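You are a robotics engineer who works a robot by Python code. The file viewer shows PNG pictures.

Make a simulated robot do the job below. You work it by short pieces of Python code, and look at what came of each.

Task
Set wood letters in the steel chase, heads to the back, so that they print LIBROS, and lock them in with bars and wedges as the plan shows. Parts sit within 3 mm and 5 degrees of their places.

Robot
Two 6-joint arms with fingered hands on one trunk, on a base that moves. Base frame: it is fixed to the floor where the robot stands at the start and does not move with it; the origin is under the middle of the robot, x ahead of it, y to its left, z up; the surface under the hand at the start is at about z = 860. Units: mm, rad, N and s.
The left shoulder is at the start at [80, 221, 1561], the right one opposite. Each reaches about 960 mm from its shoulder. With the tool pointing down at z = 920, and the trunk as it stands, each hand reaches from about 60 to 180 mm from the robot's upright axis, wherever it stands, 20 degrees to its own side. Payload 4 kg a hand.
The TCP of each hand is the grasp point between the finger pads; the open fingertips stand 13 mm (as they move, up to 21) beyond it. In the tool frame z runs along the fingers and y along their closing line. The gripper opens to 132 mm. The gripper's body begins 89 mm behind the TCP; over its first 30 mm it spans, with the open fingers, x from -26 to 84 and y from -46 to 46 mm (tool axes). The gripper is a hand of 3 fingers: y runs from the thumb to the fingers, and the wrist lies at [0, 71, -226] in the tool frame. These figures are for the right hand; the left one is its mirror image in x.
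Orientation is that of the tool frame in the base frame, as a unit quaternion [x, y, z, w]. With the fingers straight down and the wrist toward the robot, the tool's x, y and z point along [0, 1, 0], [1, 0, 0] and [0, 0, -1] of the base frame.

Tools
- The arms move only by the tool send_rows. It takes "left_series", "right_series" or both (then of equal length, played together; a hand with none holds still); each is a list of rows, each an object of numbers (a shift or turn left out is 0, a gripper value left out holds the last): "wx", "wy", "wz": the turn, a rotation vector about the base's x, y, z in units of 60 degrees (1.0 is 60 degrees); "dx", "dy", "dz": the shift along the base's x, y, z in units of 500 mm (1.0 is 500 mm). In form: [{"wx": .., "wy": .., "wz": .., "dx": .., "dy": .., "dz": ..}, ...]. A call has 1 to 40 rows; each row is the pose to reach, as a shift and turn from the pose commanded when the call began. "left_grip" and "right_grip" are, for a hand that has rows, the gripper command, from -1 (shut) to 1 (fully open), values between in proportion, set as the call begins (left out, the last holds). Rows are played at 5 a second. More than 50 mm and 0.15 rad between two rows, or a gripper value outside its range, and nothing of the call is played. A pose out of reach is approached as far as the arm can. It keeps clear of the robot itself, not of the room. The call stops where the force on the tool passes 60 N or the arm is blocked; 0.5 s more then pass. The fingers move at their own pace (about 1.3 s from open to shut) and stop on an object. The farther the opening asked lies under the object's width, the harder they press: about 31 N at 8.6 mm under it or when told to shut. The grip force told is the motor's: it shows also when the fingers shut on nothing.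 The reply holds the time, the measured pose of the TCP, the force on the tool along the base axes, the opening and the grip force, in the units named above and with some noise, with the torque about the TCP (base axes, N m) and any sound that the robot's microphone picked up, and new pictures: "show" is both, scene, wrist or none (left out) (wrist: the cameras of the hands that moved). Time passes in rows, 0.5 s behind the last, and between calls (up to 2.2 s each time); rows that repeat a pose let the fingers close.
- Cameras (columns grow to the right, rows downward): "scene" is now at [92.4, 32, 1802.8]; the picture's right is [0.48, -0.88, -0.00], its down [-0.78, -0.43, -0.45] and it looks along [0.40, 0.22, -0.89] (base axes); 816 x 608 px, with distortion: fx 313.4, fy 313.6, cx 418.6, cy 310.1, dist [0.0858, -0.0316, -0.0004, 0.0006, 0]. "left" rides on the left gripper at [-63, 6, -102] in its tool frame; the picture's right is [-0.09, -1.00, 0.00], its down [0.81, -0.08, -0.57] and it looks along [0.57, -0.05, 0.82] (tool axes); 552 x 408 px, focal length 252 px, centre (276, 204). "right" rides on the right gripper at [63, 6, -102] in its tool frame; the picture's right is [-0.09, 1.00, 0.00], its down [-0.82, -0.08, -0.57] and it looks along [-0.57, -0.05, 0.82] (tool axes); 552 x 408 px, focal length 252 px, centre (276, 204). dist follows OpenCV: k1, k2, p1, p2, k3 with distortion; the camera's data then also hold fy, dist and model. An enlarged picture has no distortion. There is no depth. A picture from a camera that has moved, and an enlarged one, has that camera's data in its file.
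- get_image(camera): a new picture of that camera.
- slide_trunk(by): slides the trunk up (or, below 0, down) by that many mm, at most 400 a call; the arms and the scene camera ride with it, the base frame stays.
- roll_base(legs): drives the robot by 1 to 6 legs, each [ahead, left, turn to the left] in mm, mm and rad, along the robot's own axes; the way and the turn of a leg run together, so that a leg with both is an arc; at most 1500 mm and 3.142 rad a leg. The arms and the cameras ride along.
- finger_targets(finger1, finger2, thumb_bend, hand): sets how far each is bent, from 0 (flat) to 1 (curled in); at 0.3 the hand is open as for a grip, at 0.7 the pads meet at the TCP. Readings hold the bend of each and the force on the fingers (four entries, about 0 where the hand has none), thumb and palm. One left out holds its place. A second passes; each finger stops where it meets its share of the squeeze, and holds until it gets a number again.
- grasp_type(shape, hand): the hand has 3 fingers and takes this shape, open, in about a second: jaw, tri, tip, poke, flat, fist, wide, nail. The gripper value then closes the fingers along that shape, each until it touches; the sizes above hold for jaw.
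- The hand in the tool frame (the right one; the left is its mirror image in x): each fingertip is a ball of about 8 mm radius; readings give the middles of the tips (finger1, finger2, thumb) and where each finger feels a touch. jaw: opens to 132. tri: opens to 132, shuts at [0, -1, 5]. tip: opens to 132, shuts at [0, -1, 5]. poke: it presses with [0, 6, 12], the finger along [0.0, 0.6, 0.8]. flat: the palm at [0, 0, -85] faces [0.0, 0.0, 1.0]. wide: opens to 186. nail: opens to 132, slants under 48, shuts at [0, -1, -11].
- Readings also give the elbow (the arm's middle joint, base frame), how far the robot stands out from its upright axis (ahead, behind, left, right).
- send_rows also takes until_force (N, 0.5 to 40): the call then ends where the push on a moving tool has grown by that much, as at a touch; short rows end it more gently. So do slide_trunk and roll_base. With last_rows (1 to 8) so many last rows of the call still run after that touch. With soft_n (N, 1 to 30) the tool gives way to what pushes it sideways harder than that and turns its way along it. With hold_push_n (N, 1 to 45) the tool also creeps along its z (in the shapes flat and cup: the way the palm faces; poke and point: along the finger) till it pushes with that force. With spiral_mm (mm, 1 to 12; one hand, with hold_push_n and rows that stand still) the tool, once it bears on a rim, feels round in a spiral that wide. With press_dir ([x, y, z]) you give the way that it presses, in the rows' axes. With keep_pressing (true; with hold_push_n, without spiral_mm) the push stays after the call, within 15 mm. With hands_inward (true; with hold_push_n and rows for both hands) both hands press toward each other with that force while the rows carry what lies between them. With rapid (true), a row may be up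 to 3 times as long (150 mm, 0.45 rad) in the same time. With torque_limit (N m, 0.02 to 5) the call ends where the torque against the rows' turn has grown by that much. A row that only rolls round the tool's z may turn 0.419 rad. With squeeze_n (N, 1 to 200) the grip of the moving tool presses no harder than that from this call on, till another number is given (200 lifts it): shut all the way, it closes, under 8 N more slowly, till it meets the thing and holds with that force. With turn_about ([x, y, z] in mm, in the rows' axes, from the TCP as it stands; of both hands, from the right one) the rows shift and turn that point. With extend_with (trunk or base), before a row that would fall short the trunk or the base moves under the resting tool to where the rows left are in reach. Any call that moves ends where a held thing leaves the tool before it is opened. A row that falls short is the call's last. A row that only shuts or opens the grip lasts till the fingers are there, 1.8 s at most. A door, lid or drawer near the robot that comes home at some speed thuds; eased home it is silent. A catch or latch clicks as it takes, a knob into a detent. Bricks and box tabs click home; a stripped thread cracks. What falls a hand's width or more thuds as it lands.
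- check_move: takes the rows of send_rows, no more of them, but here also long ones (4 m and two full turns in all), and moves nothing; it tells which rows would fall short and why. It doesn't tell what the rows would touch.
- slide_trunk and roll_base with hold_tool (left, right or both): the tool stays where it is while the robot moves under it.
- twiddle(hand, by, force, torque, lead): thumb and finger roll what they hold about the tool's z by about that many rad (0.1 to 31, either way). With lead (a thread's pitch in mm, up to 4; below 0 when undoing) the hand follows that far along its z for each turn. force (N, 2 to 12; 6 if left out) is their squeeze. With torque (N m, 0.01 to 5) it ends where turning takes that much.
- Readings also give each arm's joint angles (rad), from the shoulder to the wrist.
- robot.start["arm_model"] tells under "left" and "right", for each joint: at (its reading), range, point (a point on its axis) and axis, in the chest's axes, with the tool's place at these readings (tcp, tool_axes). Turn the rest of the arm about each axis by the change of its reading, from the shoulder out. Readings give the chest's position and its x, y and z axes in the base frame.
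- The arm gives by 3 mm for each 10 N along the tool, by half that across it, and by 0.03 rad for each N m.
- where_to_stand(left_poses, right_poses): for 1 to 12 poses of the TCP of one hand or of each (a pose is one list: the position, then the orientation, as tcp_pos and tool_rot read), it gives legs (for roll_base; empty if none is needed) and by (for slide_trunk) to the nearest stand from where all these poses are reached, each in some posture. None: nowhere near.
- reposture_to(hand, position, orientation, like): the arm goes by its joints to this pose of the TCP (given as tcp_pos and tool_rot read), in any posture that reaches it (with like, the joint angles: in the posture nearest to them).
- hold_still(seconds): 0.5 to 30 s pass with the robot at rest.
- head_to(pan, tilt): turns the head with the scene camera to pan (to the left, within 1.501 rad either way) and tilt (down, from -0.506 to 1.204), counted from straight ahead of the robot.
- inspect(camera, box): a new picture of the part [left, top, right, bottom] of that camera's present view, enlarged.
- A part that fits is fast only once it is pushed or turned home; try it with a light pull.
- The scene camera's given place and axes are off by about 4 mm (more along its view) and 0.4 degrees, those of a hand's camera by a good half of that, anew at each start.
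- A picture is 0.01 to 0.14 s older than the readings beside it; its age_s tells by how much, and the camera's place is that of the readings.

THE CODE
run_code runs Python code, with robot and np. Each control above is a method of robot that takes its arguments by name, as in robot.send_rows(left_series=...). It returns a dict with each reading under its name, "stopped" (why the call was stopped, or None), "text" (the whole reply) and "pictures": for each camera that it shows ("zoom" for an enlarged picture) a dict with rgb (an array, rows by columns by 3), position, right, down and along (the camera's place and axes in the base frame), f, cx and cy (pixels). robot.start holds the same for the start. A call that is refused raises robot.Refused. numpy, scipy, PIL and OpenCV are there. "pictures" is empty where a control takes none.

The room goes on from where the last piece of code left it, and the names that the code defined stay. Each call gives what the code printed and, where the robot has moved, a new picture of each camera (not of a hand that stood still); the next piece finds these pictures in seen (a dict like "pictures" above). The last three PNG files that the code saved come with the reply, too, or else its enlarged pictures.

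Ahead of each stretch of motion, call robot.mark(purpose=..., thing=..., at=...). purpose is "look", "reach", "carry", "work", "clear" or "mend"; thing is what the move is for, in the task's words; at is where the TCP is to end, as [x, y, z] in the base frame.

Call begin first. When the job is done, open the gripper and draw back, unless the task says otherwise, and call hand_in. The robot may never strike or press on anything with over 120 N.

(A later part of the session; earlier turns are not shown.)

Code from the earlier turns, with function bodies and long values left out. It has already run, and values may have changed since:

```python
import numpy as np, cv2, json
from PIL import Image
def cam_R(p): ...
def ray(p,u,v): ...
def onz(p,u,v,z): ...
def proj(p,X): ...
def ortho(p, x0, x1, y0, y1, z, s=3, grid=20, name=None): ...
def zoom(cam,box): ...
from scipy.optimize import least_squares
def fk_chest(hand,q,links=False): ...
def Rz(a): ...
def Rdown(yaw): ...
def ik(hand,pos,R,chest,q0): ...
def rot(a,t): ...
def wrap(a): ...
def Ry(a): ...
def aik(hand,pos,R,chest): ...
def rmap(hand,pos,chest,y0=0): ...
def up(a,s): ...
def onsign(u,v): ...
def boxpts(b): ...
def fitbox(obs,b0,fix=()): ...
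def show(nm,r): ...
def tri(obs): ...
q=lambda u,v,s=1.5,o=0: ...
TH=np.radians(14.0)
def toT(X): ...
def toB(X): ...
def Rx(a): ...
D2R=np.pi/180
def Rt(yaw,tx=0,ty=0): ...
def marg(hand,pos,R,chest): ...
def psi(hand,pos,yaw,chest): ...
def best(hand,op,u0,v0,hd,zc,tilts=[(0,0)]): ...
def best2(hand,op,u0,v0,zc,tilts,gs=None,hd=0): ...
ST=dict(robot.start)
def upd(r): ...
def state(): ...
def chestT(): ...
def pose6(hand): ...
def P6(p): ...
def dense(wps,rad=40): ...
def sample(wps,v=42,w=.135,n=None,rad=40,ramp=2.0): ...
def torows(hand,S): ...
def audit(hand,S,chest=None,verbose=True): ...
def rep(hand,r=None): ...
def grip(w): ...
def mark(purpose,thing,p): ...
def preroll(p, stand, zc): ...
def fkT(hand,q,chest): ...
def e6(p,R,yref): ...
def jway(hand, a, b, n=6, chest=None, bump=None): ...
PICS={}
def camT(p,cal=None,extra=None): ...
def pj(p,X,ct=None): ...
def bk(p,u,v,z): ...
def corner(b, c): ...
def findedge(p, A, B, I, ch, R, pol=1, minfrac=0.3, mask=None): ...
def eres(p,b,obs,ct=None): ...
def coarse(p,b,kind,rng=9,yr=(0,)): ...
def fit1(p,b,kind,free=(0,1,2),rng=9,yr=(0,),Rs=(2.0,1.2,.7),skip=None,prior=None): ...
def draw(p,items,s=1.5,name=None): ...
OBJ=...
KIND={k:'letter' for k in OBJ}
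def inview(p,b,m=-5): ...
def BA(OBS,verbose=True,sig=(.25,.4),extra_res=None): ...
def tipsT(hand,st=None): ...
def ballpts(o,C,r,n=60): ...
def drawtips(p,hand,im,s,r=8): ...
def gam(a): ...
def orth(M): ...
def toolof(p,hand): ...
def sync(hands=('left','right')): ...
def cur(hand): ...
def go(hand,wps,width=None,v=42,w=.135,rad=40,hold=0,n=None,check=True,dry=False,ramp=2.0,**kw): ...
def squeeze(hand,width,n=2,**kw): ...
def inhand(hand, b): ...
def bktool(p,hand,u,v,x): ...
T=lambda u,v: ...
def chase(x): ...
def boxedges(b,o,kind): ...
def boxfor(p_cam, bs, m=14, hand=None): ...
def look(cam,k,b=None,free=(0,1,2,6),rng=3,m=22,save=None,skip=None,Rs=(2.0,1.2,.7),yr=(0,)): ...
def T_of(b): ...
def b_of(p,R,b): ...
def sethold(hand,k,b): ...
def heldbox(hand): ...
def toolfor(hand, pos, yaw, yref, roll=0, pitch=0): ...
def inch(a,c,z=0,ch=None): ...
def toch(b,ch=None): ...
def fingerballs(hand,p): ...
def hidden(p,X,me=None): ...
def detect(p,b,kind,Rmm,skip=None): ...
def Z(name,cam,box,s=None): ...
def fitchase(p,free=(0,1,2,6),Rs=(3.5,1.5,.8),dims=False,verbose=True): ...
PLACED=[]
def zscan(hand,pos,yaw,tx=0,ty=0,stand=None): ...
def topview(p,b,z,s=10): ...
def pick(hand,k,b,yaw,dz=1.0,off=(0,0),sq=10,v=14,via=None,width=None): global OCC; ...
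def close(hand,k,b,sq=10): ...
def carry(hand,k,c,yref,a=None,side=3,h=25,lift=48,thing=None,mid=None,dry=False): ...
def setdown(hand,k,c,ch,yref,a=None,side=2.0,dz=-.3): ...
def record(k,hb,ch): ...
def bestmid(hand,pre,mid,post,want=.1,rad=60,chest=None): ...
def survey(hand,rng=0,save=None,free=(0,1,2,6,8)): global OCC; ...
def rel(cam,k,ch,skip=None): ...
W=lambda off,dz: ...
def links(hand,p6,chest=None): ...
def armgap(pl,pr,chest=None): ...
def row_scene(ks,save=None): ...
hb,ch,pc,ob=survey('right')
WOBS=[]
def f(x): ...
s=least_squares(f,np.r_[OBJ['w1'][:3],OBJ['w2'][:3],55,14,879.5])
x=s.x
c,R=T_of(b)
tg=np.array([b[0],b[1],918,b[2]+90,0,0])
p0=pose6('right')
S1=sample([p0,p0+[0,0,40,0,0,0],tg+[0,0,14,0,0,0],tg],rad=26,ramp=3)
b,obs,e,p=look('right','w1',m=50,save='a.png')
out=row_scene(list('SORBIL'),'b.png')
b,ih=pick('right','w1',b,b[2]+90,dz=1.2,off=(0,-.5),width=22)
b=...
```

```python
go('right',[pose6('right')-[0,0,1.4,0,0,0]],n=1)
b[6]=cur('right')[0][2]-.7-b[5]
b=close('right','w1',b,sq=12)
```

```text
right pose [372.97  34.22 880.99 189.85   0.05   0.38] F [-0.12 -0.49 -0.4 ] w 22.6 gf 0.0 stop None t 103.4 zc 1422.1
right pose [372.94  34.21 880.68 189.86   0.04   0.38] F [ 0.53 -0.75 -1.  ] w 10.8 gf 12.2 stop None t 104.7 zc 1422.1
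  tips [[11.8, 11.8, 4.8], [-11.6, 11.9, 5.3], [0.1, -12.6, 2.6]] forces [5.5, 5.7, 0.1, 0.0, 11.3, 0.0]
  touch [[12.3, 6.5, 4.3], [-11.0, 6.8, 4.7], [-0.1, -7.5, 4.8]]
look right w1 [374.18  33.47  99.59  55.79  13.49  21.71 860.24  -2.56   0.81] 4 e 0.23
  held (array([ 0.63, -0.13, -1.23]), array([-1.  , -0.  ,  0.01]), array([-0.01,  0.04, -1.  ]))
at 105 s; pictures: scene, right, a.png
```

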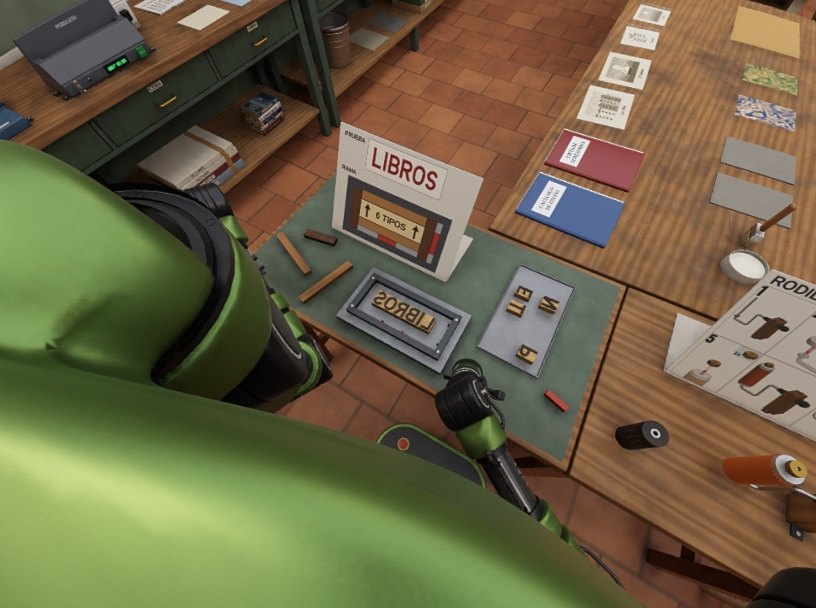

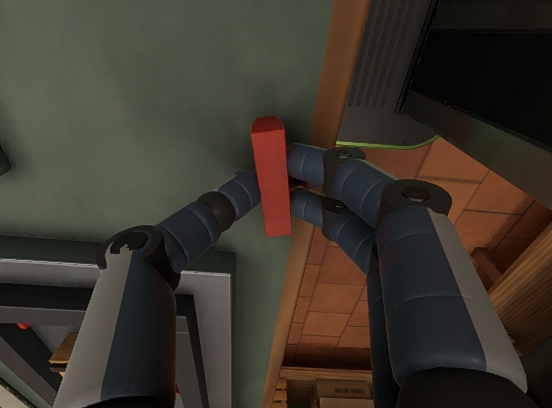

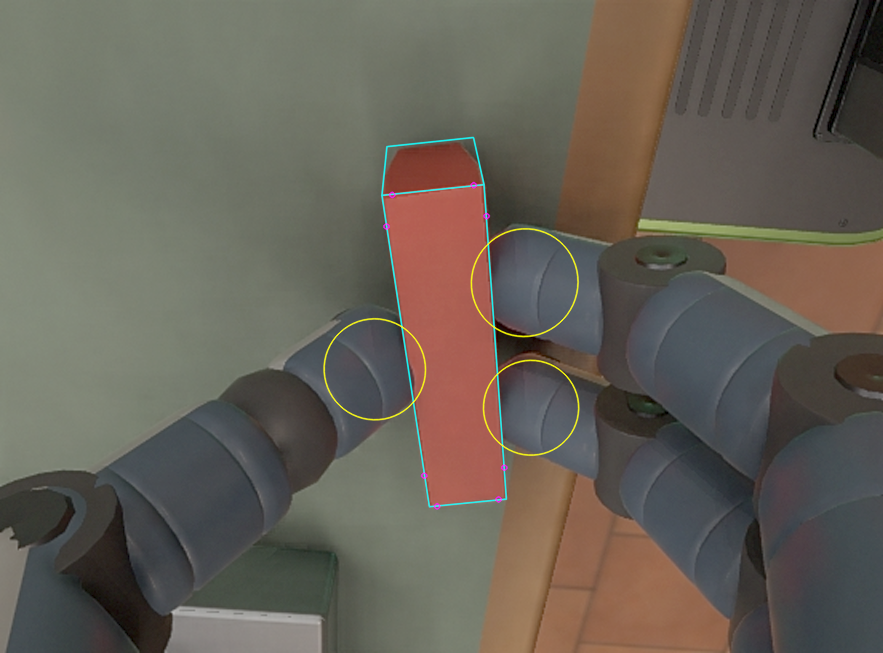

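```python
mark('carry','red wedge',pose6('right')+[0,0,135,0,0,0])
r=upd(robot.slide_trunk(by=135));sync();rep('right')
x,y,h=ST['robot x, y, heading'];d=toB([75,315,0])[:2]-[x,y];leg=Rz(-h)[:2,:2]@d;print(leg)
mark('carry','dark bar',pose6('left'))
r=upd(robot.roll_base(legs=[[float(leg[0]),float(leg[1]),0.0]],hold_tool='left'));sync()
print(r['stopped'],toT(ST['robot x, y, heading'][:2]+[0]),np.degrees(ST['robot x, y, heading'][2]-TH));rep('left');rep('right')
```

```text
right pose [ 372.97   33.76 1014.83  189.95    0.08    0.34] F [-0.32  0.8  -0.4 ] w 10.3 gf 12.2 stop None t 107.1 zc 1554.7
[-10.28 307.43]
None [ 76.03 309.91   0.  ] 0.0374659807051682
left pose [ 384.84  665.28 1122.56 -100.42   -0.07   -0.03] F [-0.19 -0.78 -1.  ] w 97.9 gf 14.6 stop None t 114.0 zc 1554.7
right pose [ 361.93  337.82 1016.66  189.76    0.09    0.22] F [0.07 0.7  0.  ] w 10.7 gf 12.2 stop None t 114.0 zc 1554.7
at 114 s; pictures: scene, right, left
```

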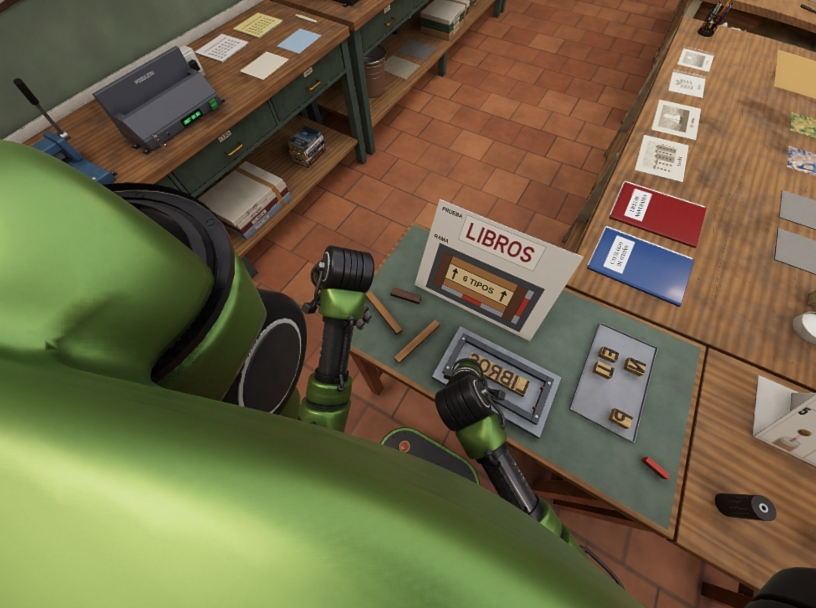

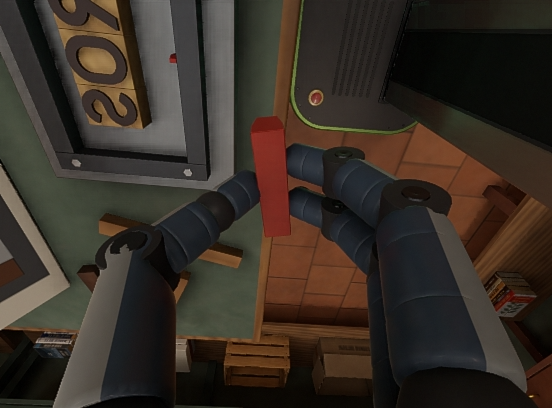

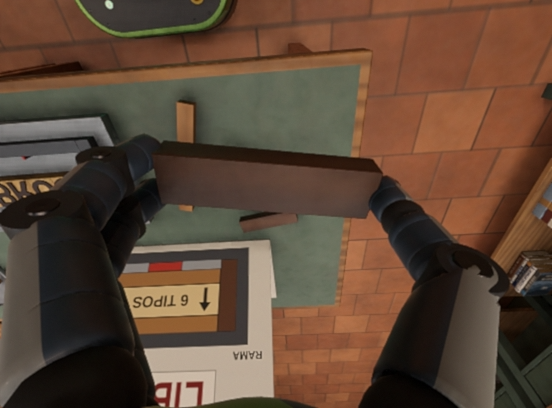

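```python
OCC=[];P,R=cur('left')
hb1=look('left','d1',b_of(P+R@np.array([-.96,.68,14.1]),Rz((pose6('left')[3]+180)*D2R),OBJ['d1']),free=(0,1,2,6,7,8),rng=0)[0];print('d1 in hand',inhand('left',hb1));sethold('left','d1',hb1)
tg=toolfor('left',inch(0,111,25),OBJ['in'][2],-181);print(tg)
SL=sample([pose6('left'),tg+[-15,50,70,10,0,0],tg],rad=70,ramp=3,v=38);n=len(SL)
Rp=np.array([420,-60,990,108,0,0.]);SR=sample([pose6('right'),(400,160,1005,150,0,0),Rp],rad=200,ramp=3)
N=max(n+3,len(SR))+1;SL=np.vstack([[pose6('left')]*(N-1-n),SL,SL[-1:]]);SR=np.vstack([SR,[SR[-1]]*(N-len(SR))])
audit('left',SL);audit('right',SR);print(min(armgap(a,b_)[0] for a,b_ in zip(SL,SR)))
c=robot.check_move(left_series=torows('left',SL),right_series=torows('right',SR))['text'];print(c.split('\n')[0])
if 'fall short' not in c:
    mark('carry','dark bar',tg)
    r=upd(robot.send_rows(left_series=torows('left',SL),right_series=torows('right',SR)));sync();rep('left');rep('right')
    hb,ch,pc,ob=survey('left',save='a.png',free=(0,1,2,6,7,8))
```

```text
look left d1 [ 383.63  664.22   79.48  103.46   26.54   15.52 1108.55    0.02   -0.12] 5 e 0.39
d1 in hand (array([-0.99,  1.29, -1.5 ]), array([ 0., -1., -0.]), array([-0.,  0., -1.]))
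[ 495.85  370.56  918.01 -181.07   -0.19   -0.  ]
left 19 rows; margins [0.1  0.1  0.1  0.1  0.11 0.13 0.16 0.2  0.24 0.29 0.34 0.4  0.46 0.53 0.49 0.49 0.49 0.49 0.49] 
  max dq [0.09 0.04 0.   0.1  0.03 0.08 0.05] q end [-0.53 -0.17  0.    1.74 -0.39 -0.98 -2.52]
right 19 rows; margins [0.44 0.42 0.4  0.37 0.36 0.35 0.34 0.35 0.36 0.38 0.41 0.45 0.47 0.48 0.48 0.48 0.48 0.48 0.48] 
  max dq [0.16 0.04 0.   0.04 0.02 0.02 0.05] q end [ 0.33 -0.33  0.    2.09 -0.56 -1.33 -2.2 ]
241
every row is in reach
left pose [ 496.61  370.62  918.63 -180.77   -0.16    0.31] F [0.27 0.24 0.1 ] w 97.9 gf 13.5 stop None t 118.8 zc 1554.8
right pose [421.66 -59.78 989.   108.04   0.09   0.01] F [-0.53 -0.49 -0.1 ] w 11.2 gf 12.0 stop None t 118.8 zc 1554.8
look left d1 [495.37 371.48  -0.75 103.46  26.54  15.52 904.48  -0.27  -0.37] 6 e 0.34
chase [492.15 261.58  -1.1  104.7  250.7   15.4  879.64   0.34  -0.08] {'in': 7, 'out': 5} e 0.28
in chase [  1.11 109.94  24.84   0.35] tilt [-0.27 -0.37] in hand [-0.91  1.36 -1.37]
at 119 s; pictures: scene, right, left, a.png
```

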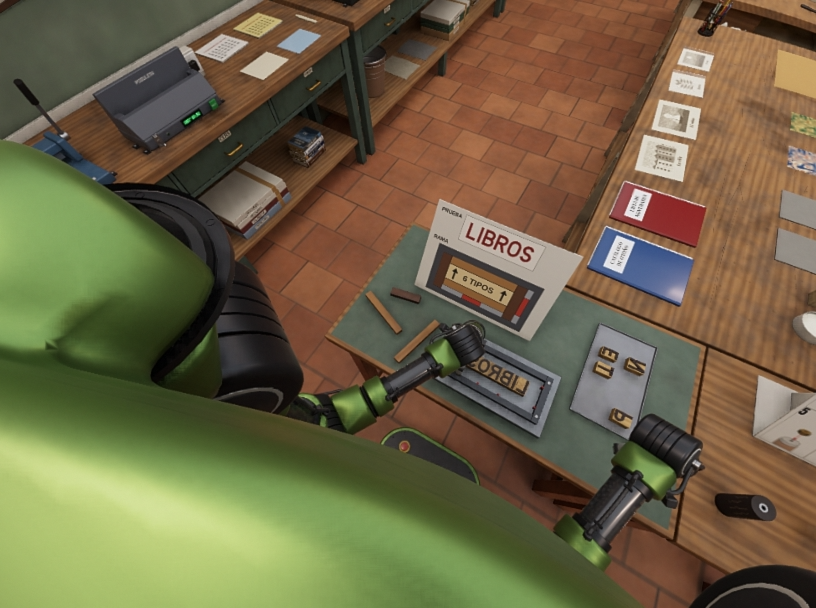

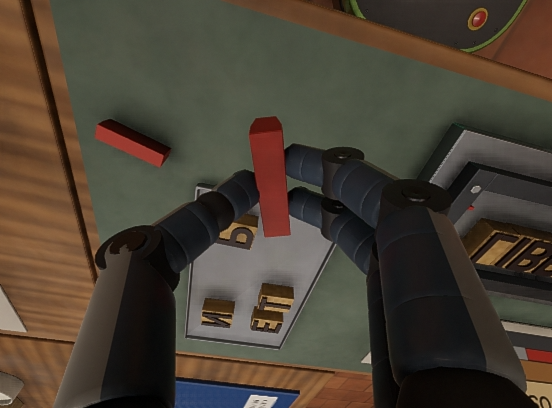

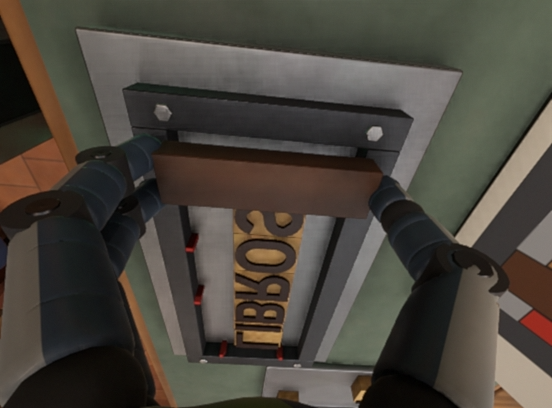

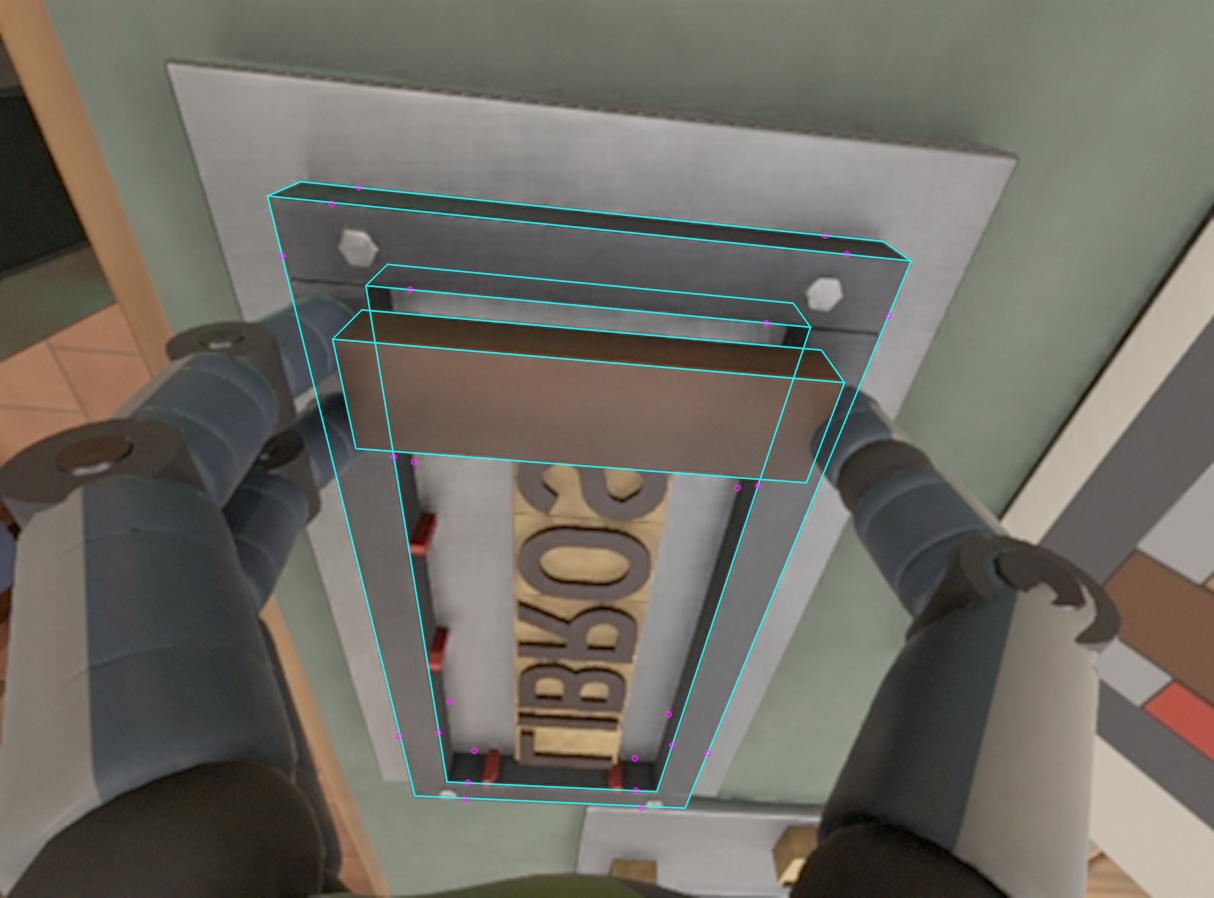

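```python
tg=toolfor('left',inch(0,111.2,14.6,ch),ch[2],-181,pitch=.8);v=toolfor('left',inch(0,111.2,19,ch),ch[2],-181,pitch=.8)
mark('carry','dark bar',tg)
go('left',[v,tg],v=3,rad=3,hold=2);print(toT(ST['left_mean force']),ST['left_finger forces'],ST['left_touch'],ST['left_fingertips'])
hb,ch,pc,ob=survey('left',free=(0,1,2,6,7,8))
def two(cam,b1,b2,name,s=1.5):
    A=Z('x1',cam,b1);B=Z('x2',cam,b2);Image.fromarray(gam(np.hstack([up(A['rgb'],s),up(B['rgb'],s)]))).save(name);return A,B
A_,B_=two('left',[125,110,215,235],[325,125,415,245],'a.png')
```

```text
left pose [ 495.98  371.22  909.1  -181.23   -0.8    -0.12] F [-0.51  0.02  3.1 ] w 97.7 gf 13.9 stop None t 120.5 zc 1554.9
[-0.88 -0.49  2.7 ] [6.7, 6.8, 0.0, 0.0, 15.2, 0.1] [[-11.9, 53.1, 5.5], [11.5, 53.3, 4.8], [0.0, -51.8, 5.6]] [[-11.9, 58.8, 4.7], [12.4, 59.8, 5.5], [-0.1, -55.9, 3.9]]
look left d1 [494.47 372.33  -1.22 103.46  26.54  15.52 895.18   0.74   0.09] 6 e 0.31
chase [491.82 260.65  -1.17 104.7  250.7   15.4  879.54   0.19  -0.02] {'in': 6, 'out': 5} e 0.32
in chase [  0.37 111.71  15.63  -0.05] tilt [0.74 0.09] in hand [-0.88  1.54 -1.57]
at 121 s; pictures: scene, left, a.png
```

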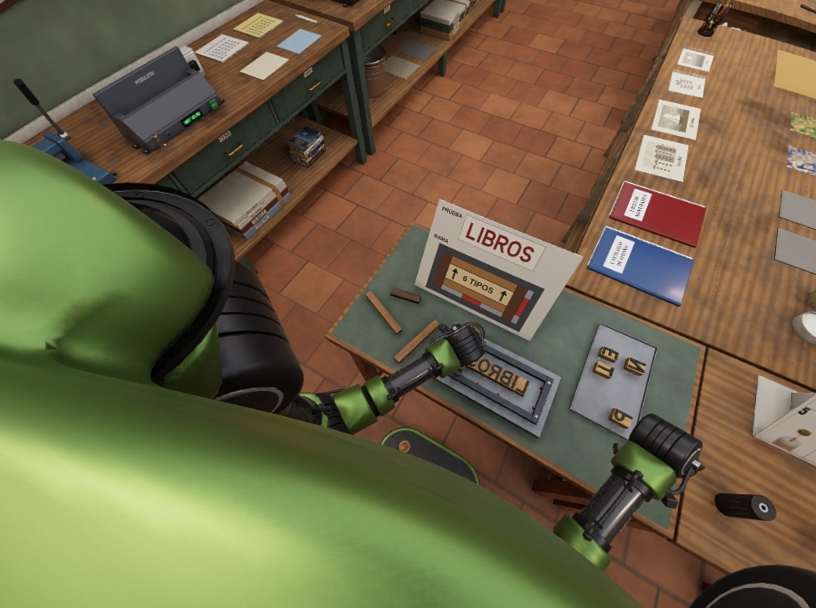

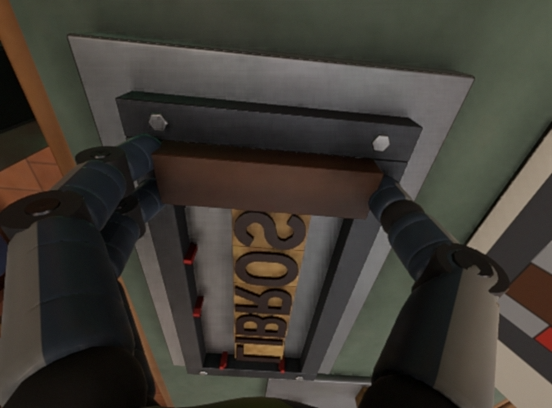

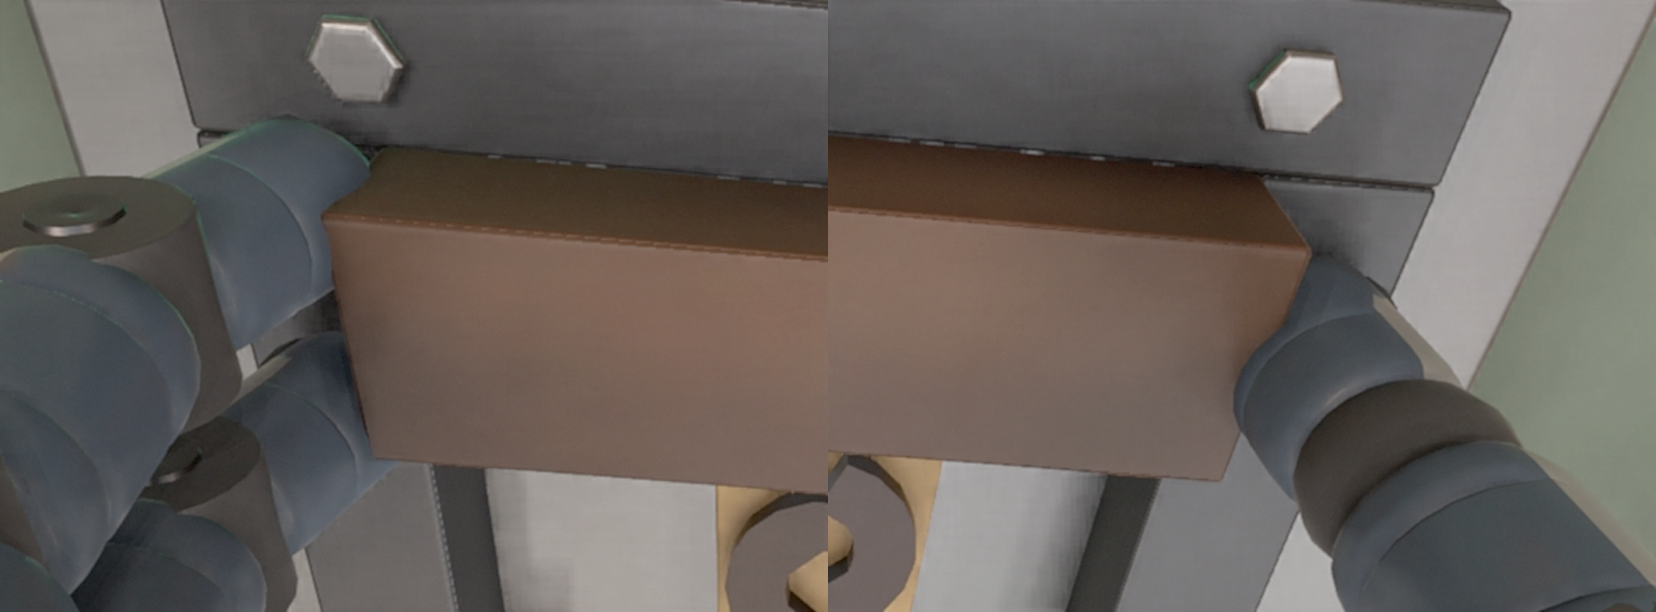

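```python
def endgaps(hand,k,hb,ch,boxes,save=None):
    global OCC
    ps_=[Z('x%d'%i,hand,bx) for i,bx in enumerate(boxes)]
    OCC=[OBJ[j] for j in PLACED if j!=k]+[hb];c=np.array(ch);b=np.array(hb)
    for Rm in (.8,.5):
        oi=[detect(p,c,'in',Rm,skip=lambda a,c_:a[2]==0) for p in ps_];ob=[detect(p,b,KIND[k],Rm) for p in ps_]
        def f(x):
            c2=c.copy();c2[[0,1,2,3]]=x[:4];b2=b.copy();b2[[0,1,2,3,4,5,7,8]]=x[4:]
            return np.concatenate([eres(p,c2,o) for p,o in zip(ps_,oi)]+[eres(p,b2,o) for p,o in zip(ps_,ob)]+[(x[:4]-ch[:4])*[.1,.3,6,.1],(x[4:]-hb[[0,1,2,3,4,5,7,8]])*[.1,.1,.1,.1,1,1,2,2]])
        s=least_squares(f,np.r_[c[:4],b[[0,1,2,3,4,5,7,8]]],loss='soft_l1',f_scale=.7);c[:4]=s.x[:4];b[[0,1,2,3,4,5,7,8]]=s.x[4:]
    X=(corner(b,[(1,1,0),(1,-1,0),(-1,1,0),(-1,-1,0)])-[c[0],c[1],c[6]])@Rz(c[2]*D2R)
    print('n edges',[len(o) for o in oi],[len(o) for o in ob],'rms %.2f'%np.sqrt(np.mean(s.fun**2)),'Du',c[3],'bar',b[3:6],'tilt',b[7:],'pos',toch(b,c))
    print(' bottom corners (a,c,z)\n',X,'\n gaps to front/back wall',c[3]/2-np.abs(X[:,0]))
    if save: Image.fromarray(gam(np.hstack([draw(p,[(c,o1),(b,o2)],1.5) for p,o1,o2 in zip(ps_,oi,ob)]))).save(save)
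    return b,c
BX=[[125,125,265,290],[290,135,410,300]]
b_,c_=endgaps('left','d1',hb,ch,BX,'a.png')
A_,B_=two('left',[150,128,190,158],[355,145,395,175],'b.png')
```

```text
n edges [1, 1] [4, 5] rms 0.31 Du 105.07565189192212 bar [103.4   26.52  15.66] tilt [0.74 0.14] pos [  0.14 111.68  15.63   0.01]
 bottom corners (a,c,z)
 [[ 51.84 124.95  15.68]
 [ 51.84  98.43  15.34]
 [-51.56 124.94  15.93]
 [-51.56  98.42  15.59]] 
 gaps to front/back wall [0.7  0.7  0.97 0.98]
at 121 s; pictures: a.png, b.png
```

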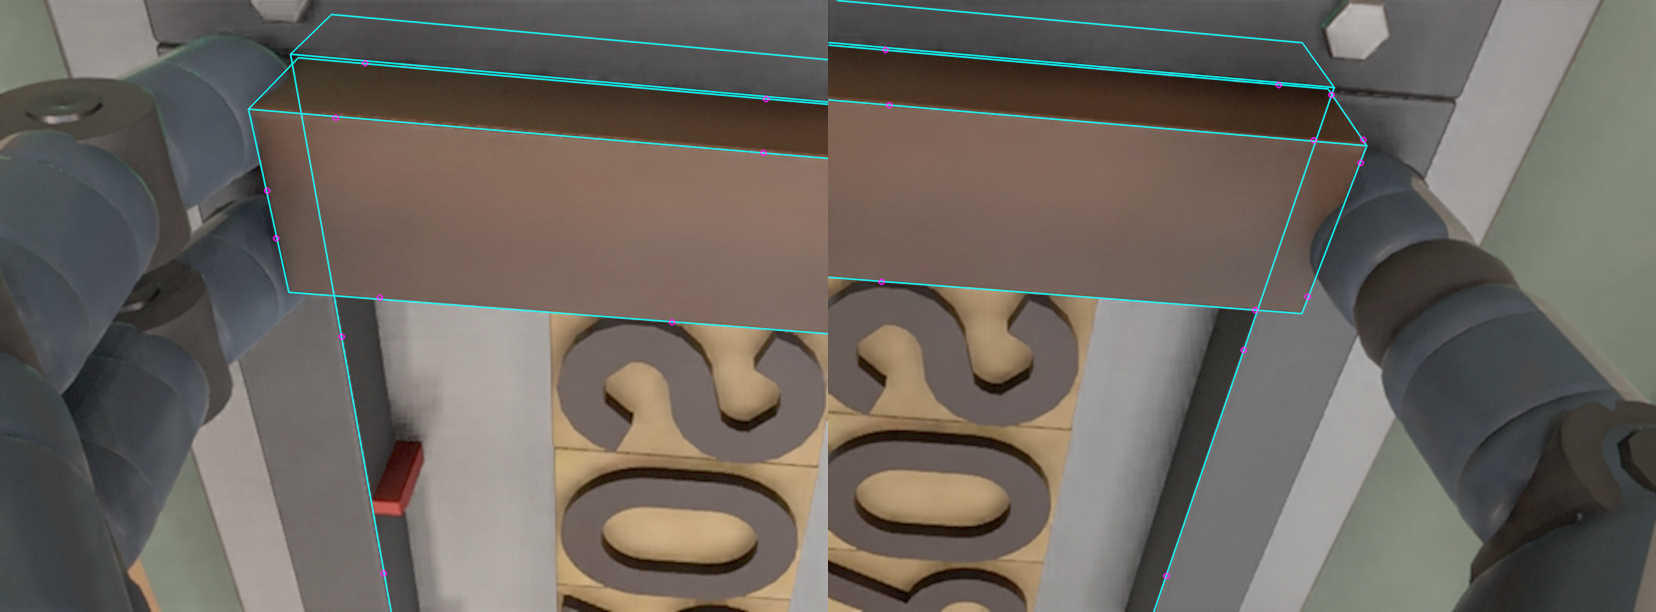

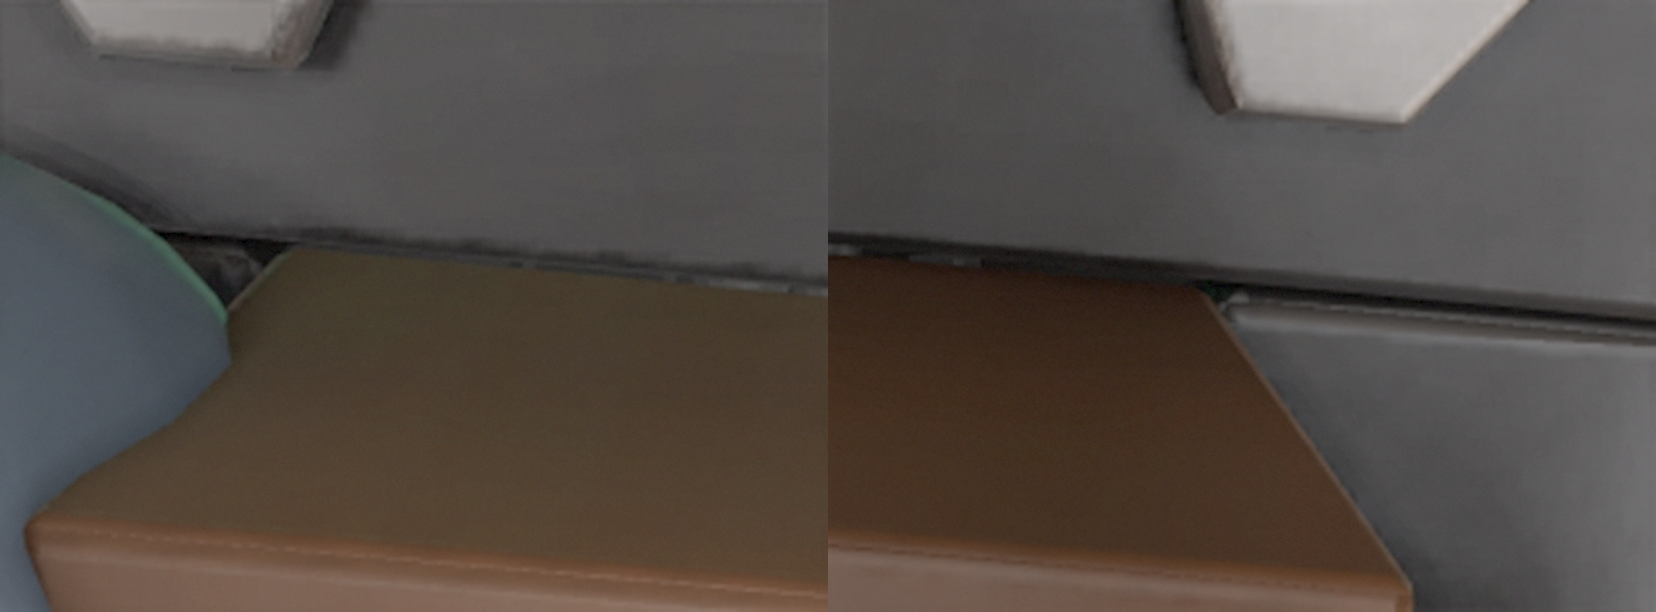

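```python
p0=pose6('left');d=Rz(ch[2]*D2R)@np.array([0,-1.1,0.6])
go('left',[p0+np.r_[d,0,0,0]],n=1,hold=2,squeeze_n=3.5,width=0);print(toT(ST['left_mean force']),ST['left_finger forces'],ST['left_touch'],ST['left_fingertips'],ST['left_bend'])
hb,ch,pc,ob=survey('left',free=(0,1,2,6,7,8))
b_,c_=endgaps('left','d1',hb,ch,BX)
A_,B_=two('left',[150,128,190,158],[355,145,395,175],'b.png')
```

```text
left pose [ 495.58  373.68  909.86 -181.18   -0.75   -0.15] F [-0.99  0.14  4.  ] w 100.7 gf 4.0 stop None t 121.5 zc 1554.9
[-1.17  0.52  3.98] [2.1, 2.2, 0.0, 0.0, 8.6, 0.1] [[-11.2, 54.2, 4.8], [12.4, 54.3, 4.4], [-0.3, -56.6, 8.6]] [[-11.6, 59.3, 4.8], [12.1, 60.4, 5.1], [0.0, -57.1, 3.8]] [0.38, 0.38, 0.41]
look left d1 [493.58 374.72  -1.23 103.46  26.54  15.52 895.43   0.1    0.7 ] 6 e 0.26
chase [491.51 263.59  -1.25 104.7  250.7   15.4  880.01   0.24   0.02] {'in': 6, 'out': 5} e 0.23
in chase [ -0.36 111.15  15.42   0.02] tilt [0.1 0.7] in hand [-0.97  1.84 -1.05]
n edges [1, 1] [4, 5] rms 0.27 Du 104.96529681527919 bar [103.54  26.61  15.54] tilt [0.14 0.69] pos [ -0.6  111.1   15.42   0.03]
 bottom corners (a,c,z)
 [[ 51.16 124.42  14.83]
 [ 51.17  97.82  14.76]
 [-52.37 124.37  16.07]
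 [-52.36  97.77  16.01]] 
 gaps to front/back wall [1.32 1.31 0.11 0.13]
at 122 s; pictures: scene, left, b.png
```

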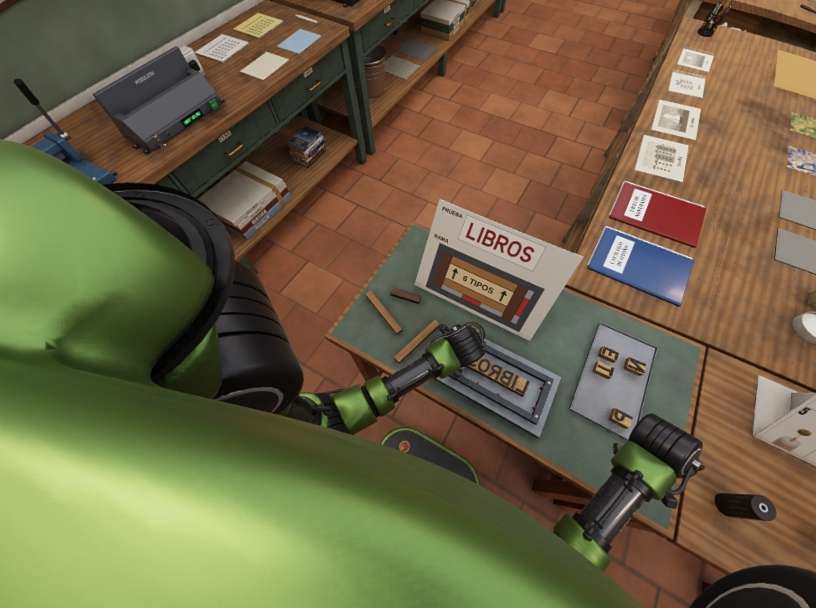

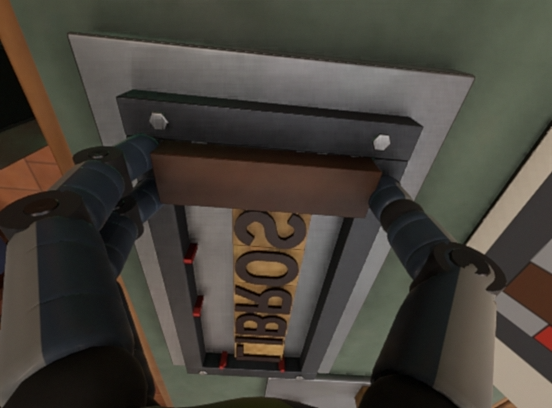

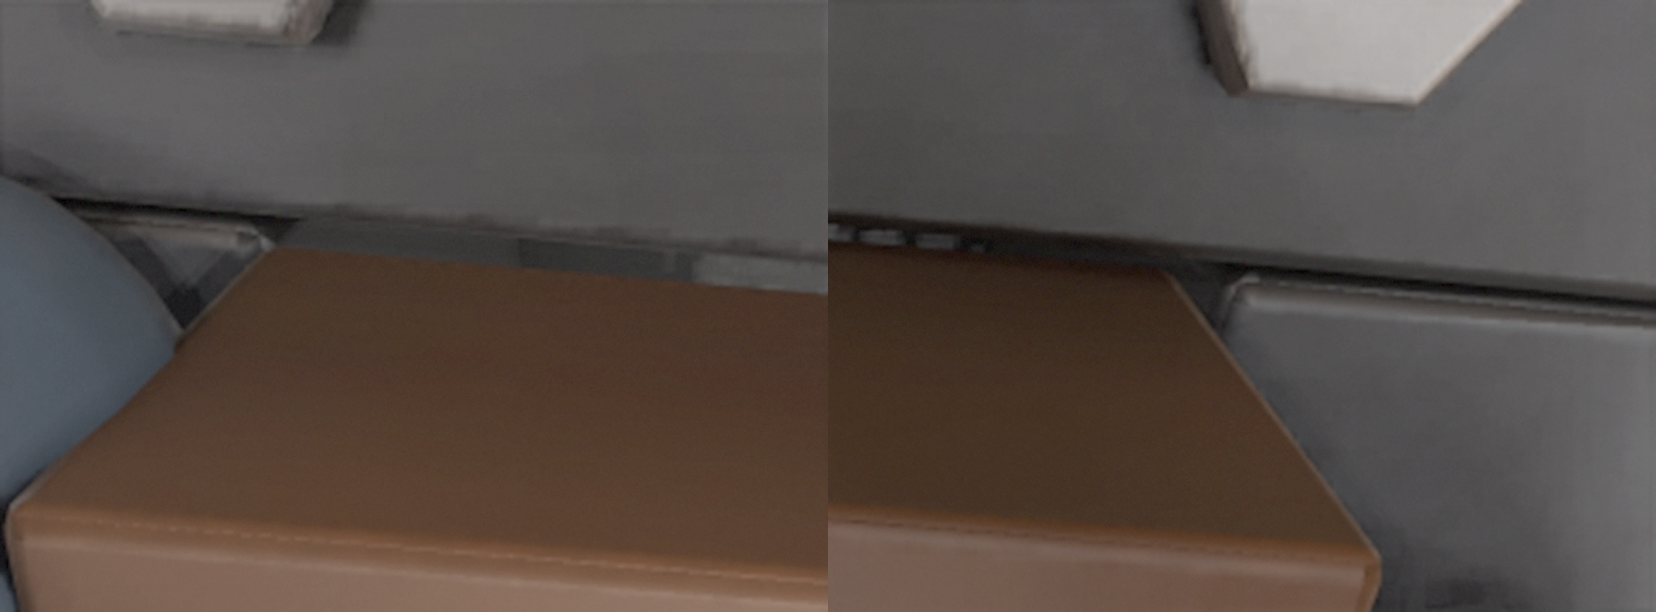

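```python
p0=pose6('left');d=Rz(ch[2]*D2R)@np.array([0.6,-0.3,1.2])
go('left',[p0+np.r_[d,0,0,0]],n=1,hold=2);print(toT(ST['left_mean force']),ST['left_finger forces'],ST['left_touch'],ST['left_fingertips'],ST['left_bend'])
hb,ch,pc,ob=survey('left',free=(0,1,2,6,7,8))
b_,c_=endgaps('left','d1',hb,ch,BX)
A_,B_=two('left',[150,128,190,158],[355,145,395,175],'b.png')
```

```text
left pose [ 496.82  370.68  909.47 -181.12   -1.1    -0.21] F [ 0.53 -0.34 -0.1 ] w 98.5 gf 3.0 stop None t 122.4 zc 1555.0
[-0.61  0.27  0.88] [2.0, 1.9, 0.0, 0.0, 3.9, 0.0] [[-10.7, 53.0, 5.1], [12.2, 52.9, 4.9], [-0.2, -49.8, 2.1]] [[-11.6, 59.3, 4.8], [12.1, 60.4, 5.1], [0.0, -57.1, 3.8]] [0.39, 0.39, 0.41]
look left d1 [495.06 371.82  -1.13 103.46  26.54  15.52 895.53   0.59   0.92] 6 e 0.32
chase [492.44 261.38  -1.11 104.7  250.7   15.4  879.28   0.3   -0.03] {'in': 7, 'out': 5} e 0.25
in chase [  0.49 110.47  16.25  -0.02] tilt [0.59 0.92] in hand [-0.95  1.57 -1.54]
n edges [2, 2] [4, 5] rms 0.25 Du 104.97937586437945 bar [103.44  26.55  15.59] tilt [0.62 0.9 ] pos [  0.23 110.61  16.25   0.04]
 bottom corners (a,c,z)
 [[ 51.94 123.92  15.58]
 [ 51.95  97.37  15.29]
 [-51.48 123.85  17.21]
 [-51.47  97.3   16.92]] 
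 gaps to front/back wall [0.55 0.54 1.01 1.02]
at 122 s; pictures: scene, b.png
```

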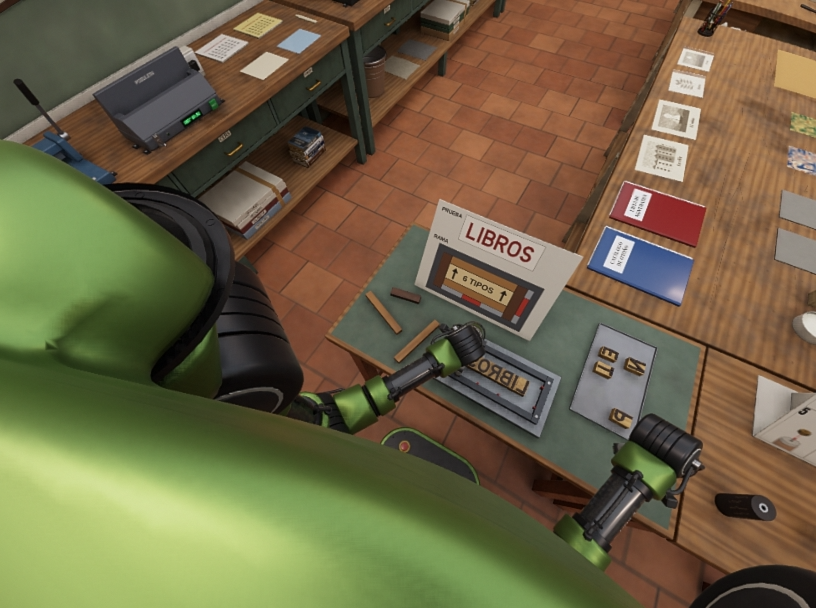

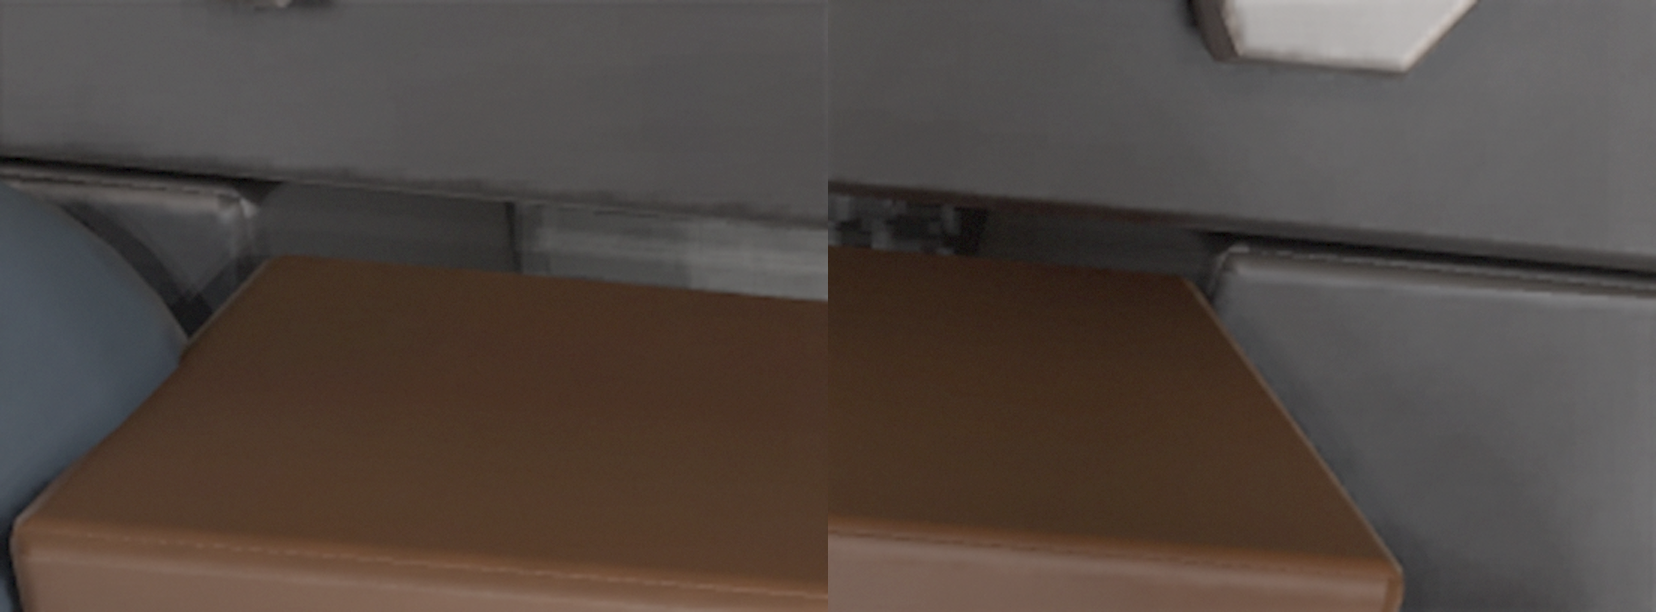

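```python
mark('clear','dark bar',pose6('left'))
r=upd(robot.finger_targets(finger1=.355,finger2=.355,thumb_bend=.375,hand='left'));sync();rep('left');print([l for l in r['text'].split('\n') if 'sound' in l or 'hear' in l or 'left' in l[:5]])
OCC=[OBJ[j] for j in PLACED];pc=Z('x','left',[0,0,552,408]);b0=np.r_[inch(0,110.6)[:2],-1.17,OBJ['d1'][3:6],879.3,0,0]
OCC=OCC+[b0];ch,ob,tw=fitchase(pc,free=(0,1,2,6,7,8));b0[:2]=inch(0,110.6,0,ch)[:2];b0[6]=ch[6]
b2=look('left','d1',b0,free=(0,1,2,6,7,8),rng=0,save='a.png')[0];print(toch(b2,ch),b2[7:])
```

```text
left pose [ 496.46  370.63  909.27 -181.14   -1.17   -0.21] F [-0.56 -0.58  0.5 ] w 110.3 gf 0.5 stop None t 123.7 zc 1555.1
['left_tcp_pos: [391.4, 478.9, 910.1]', 'left_tool_rot: [0.781, -0.624, -0.007, 0.007]', 'left_wrist_force: [-0.4, -0.7, 0.5]', 'left_mean force: [-0.03, -0.08, -0.05]', 'left_wrist_torque: [-0.02, -0.02, -0.04]', 'left_gripper_width: 110.3', 'left_grip_force: 0.5', 'left_shape: fingers', 'left_bend: [0.38, 0.37, 0.37]', 'left_finger forces: [0.0, 0.0, 0.0, 0.0, 0.3, 0.0]', 'left_fingertips: [[-12.1, 60.5, 5.1], [12.1, 62.9, 4.6], [0.6, -63.5, 4.1]]', 'left_touch: [-, -, [1.3, -64.4, 13.2]]', 'left_joint angles: [-0.531, -0.164, 0.0, 1.724, -0.377, -0.983, -2.519]', 'left_elbow: [-1.7, 559.2, 1177.4]']
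chase [492.45 260.86  -1.12 104.7  250.7   15.4  879.23   0.39  -0.04] {'in': 7, 'out': 5} e 1.48
look left d1 [494.8  368.49  -0.67 103.46  26.54  15.52 879.09   0.42  -0.46] 5 e 0.14
[  0.25 107.65  -0.14   0.45] [ 0.42 -0.46]
at 124 s; pictures: scene, left, a.png
```

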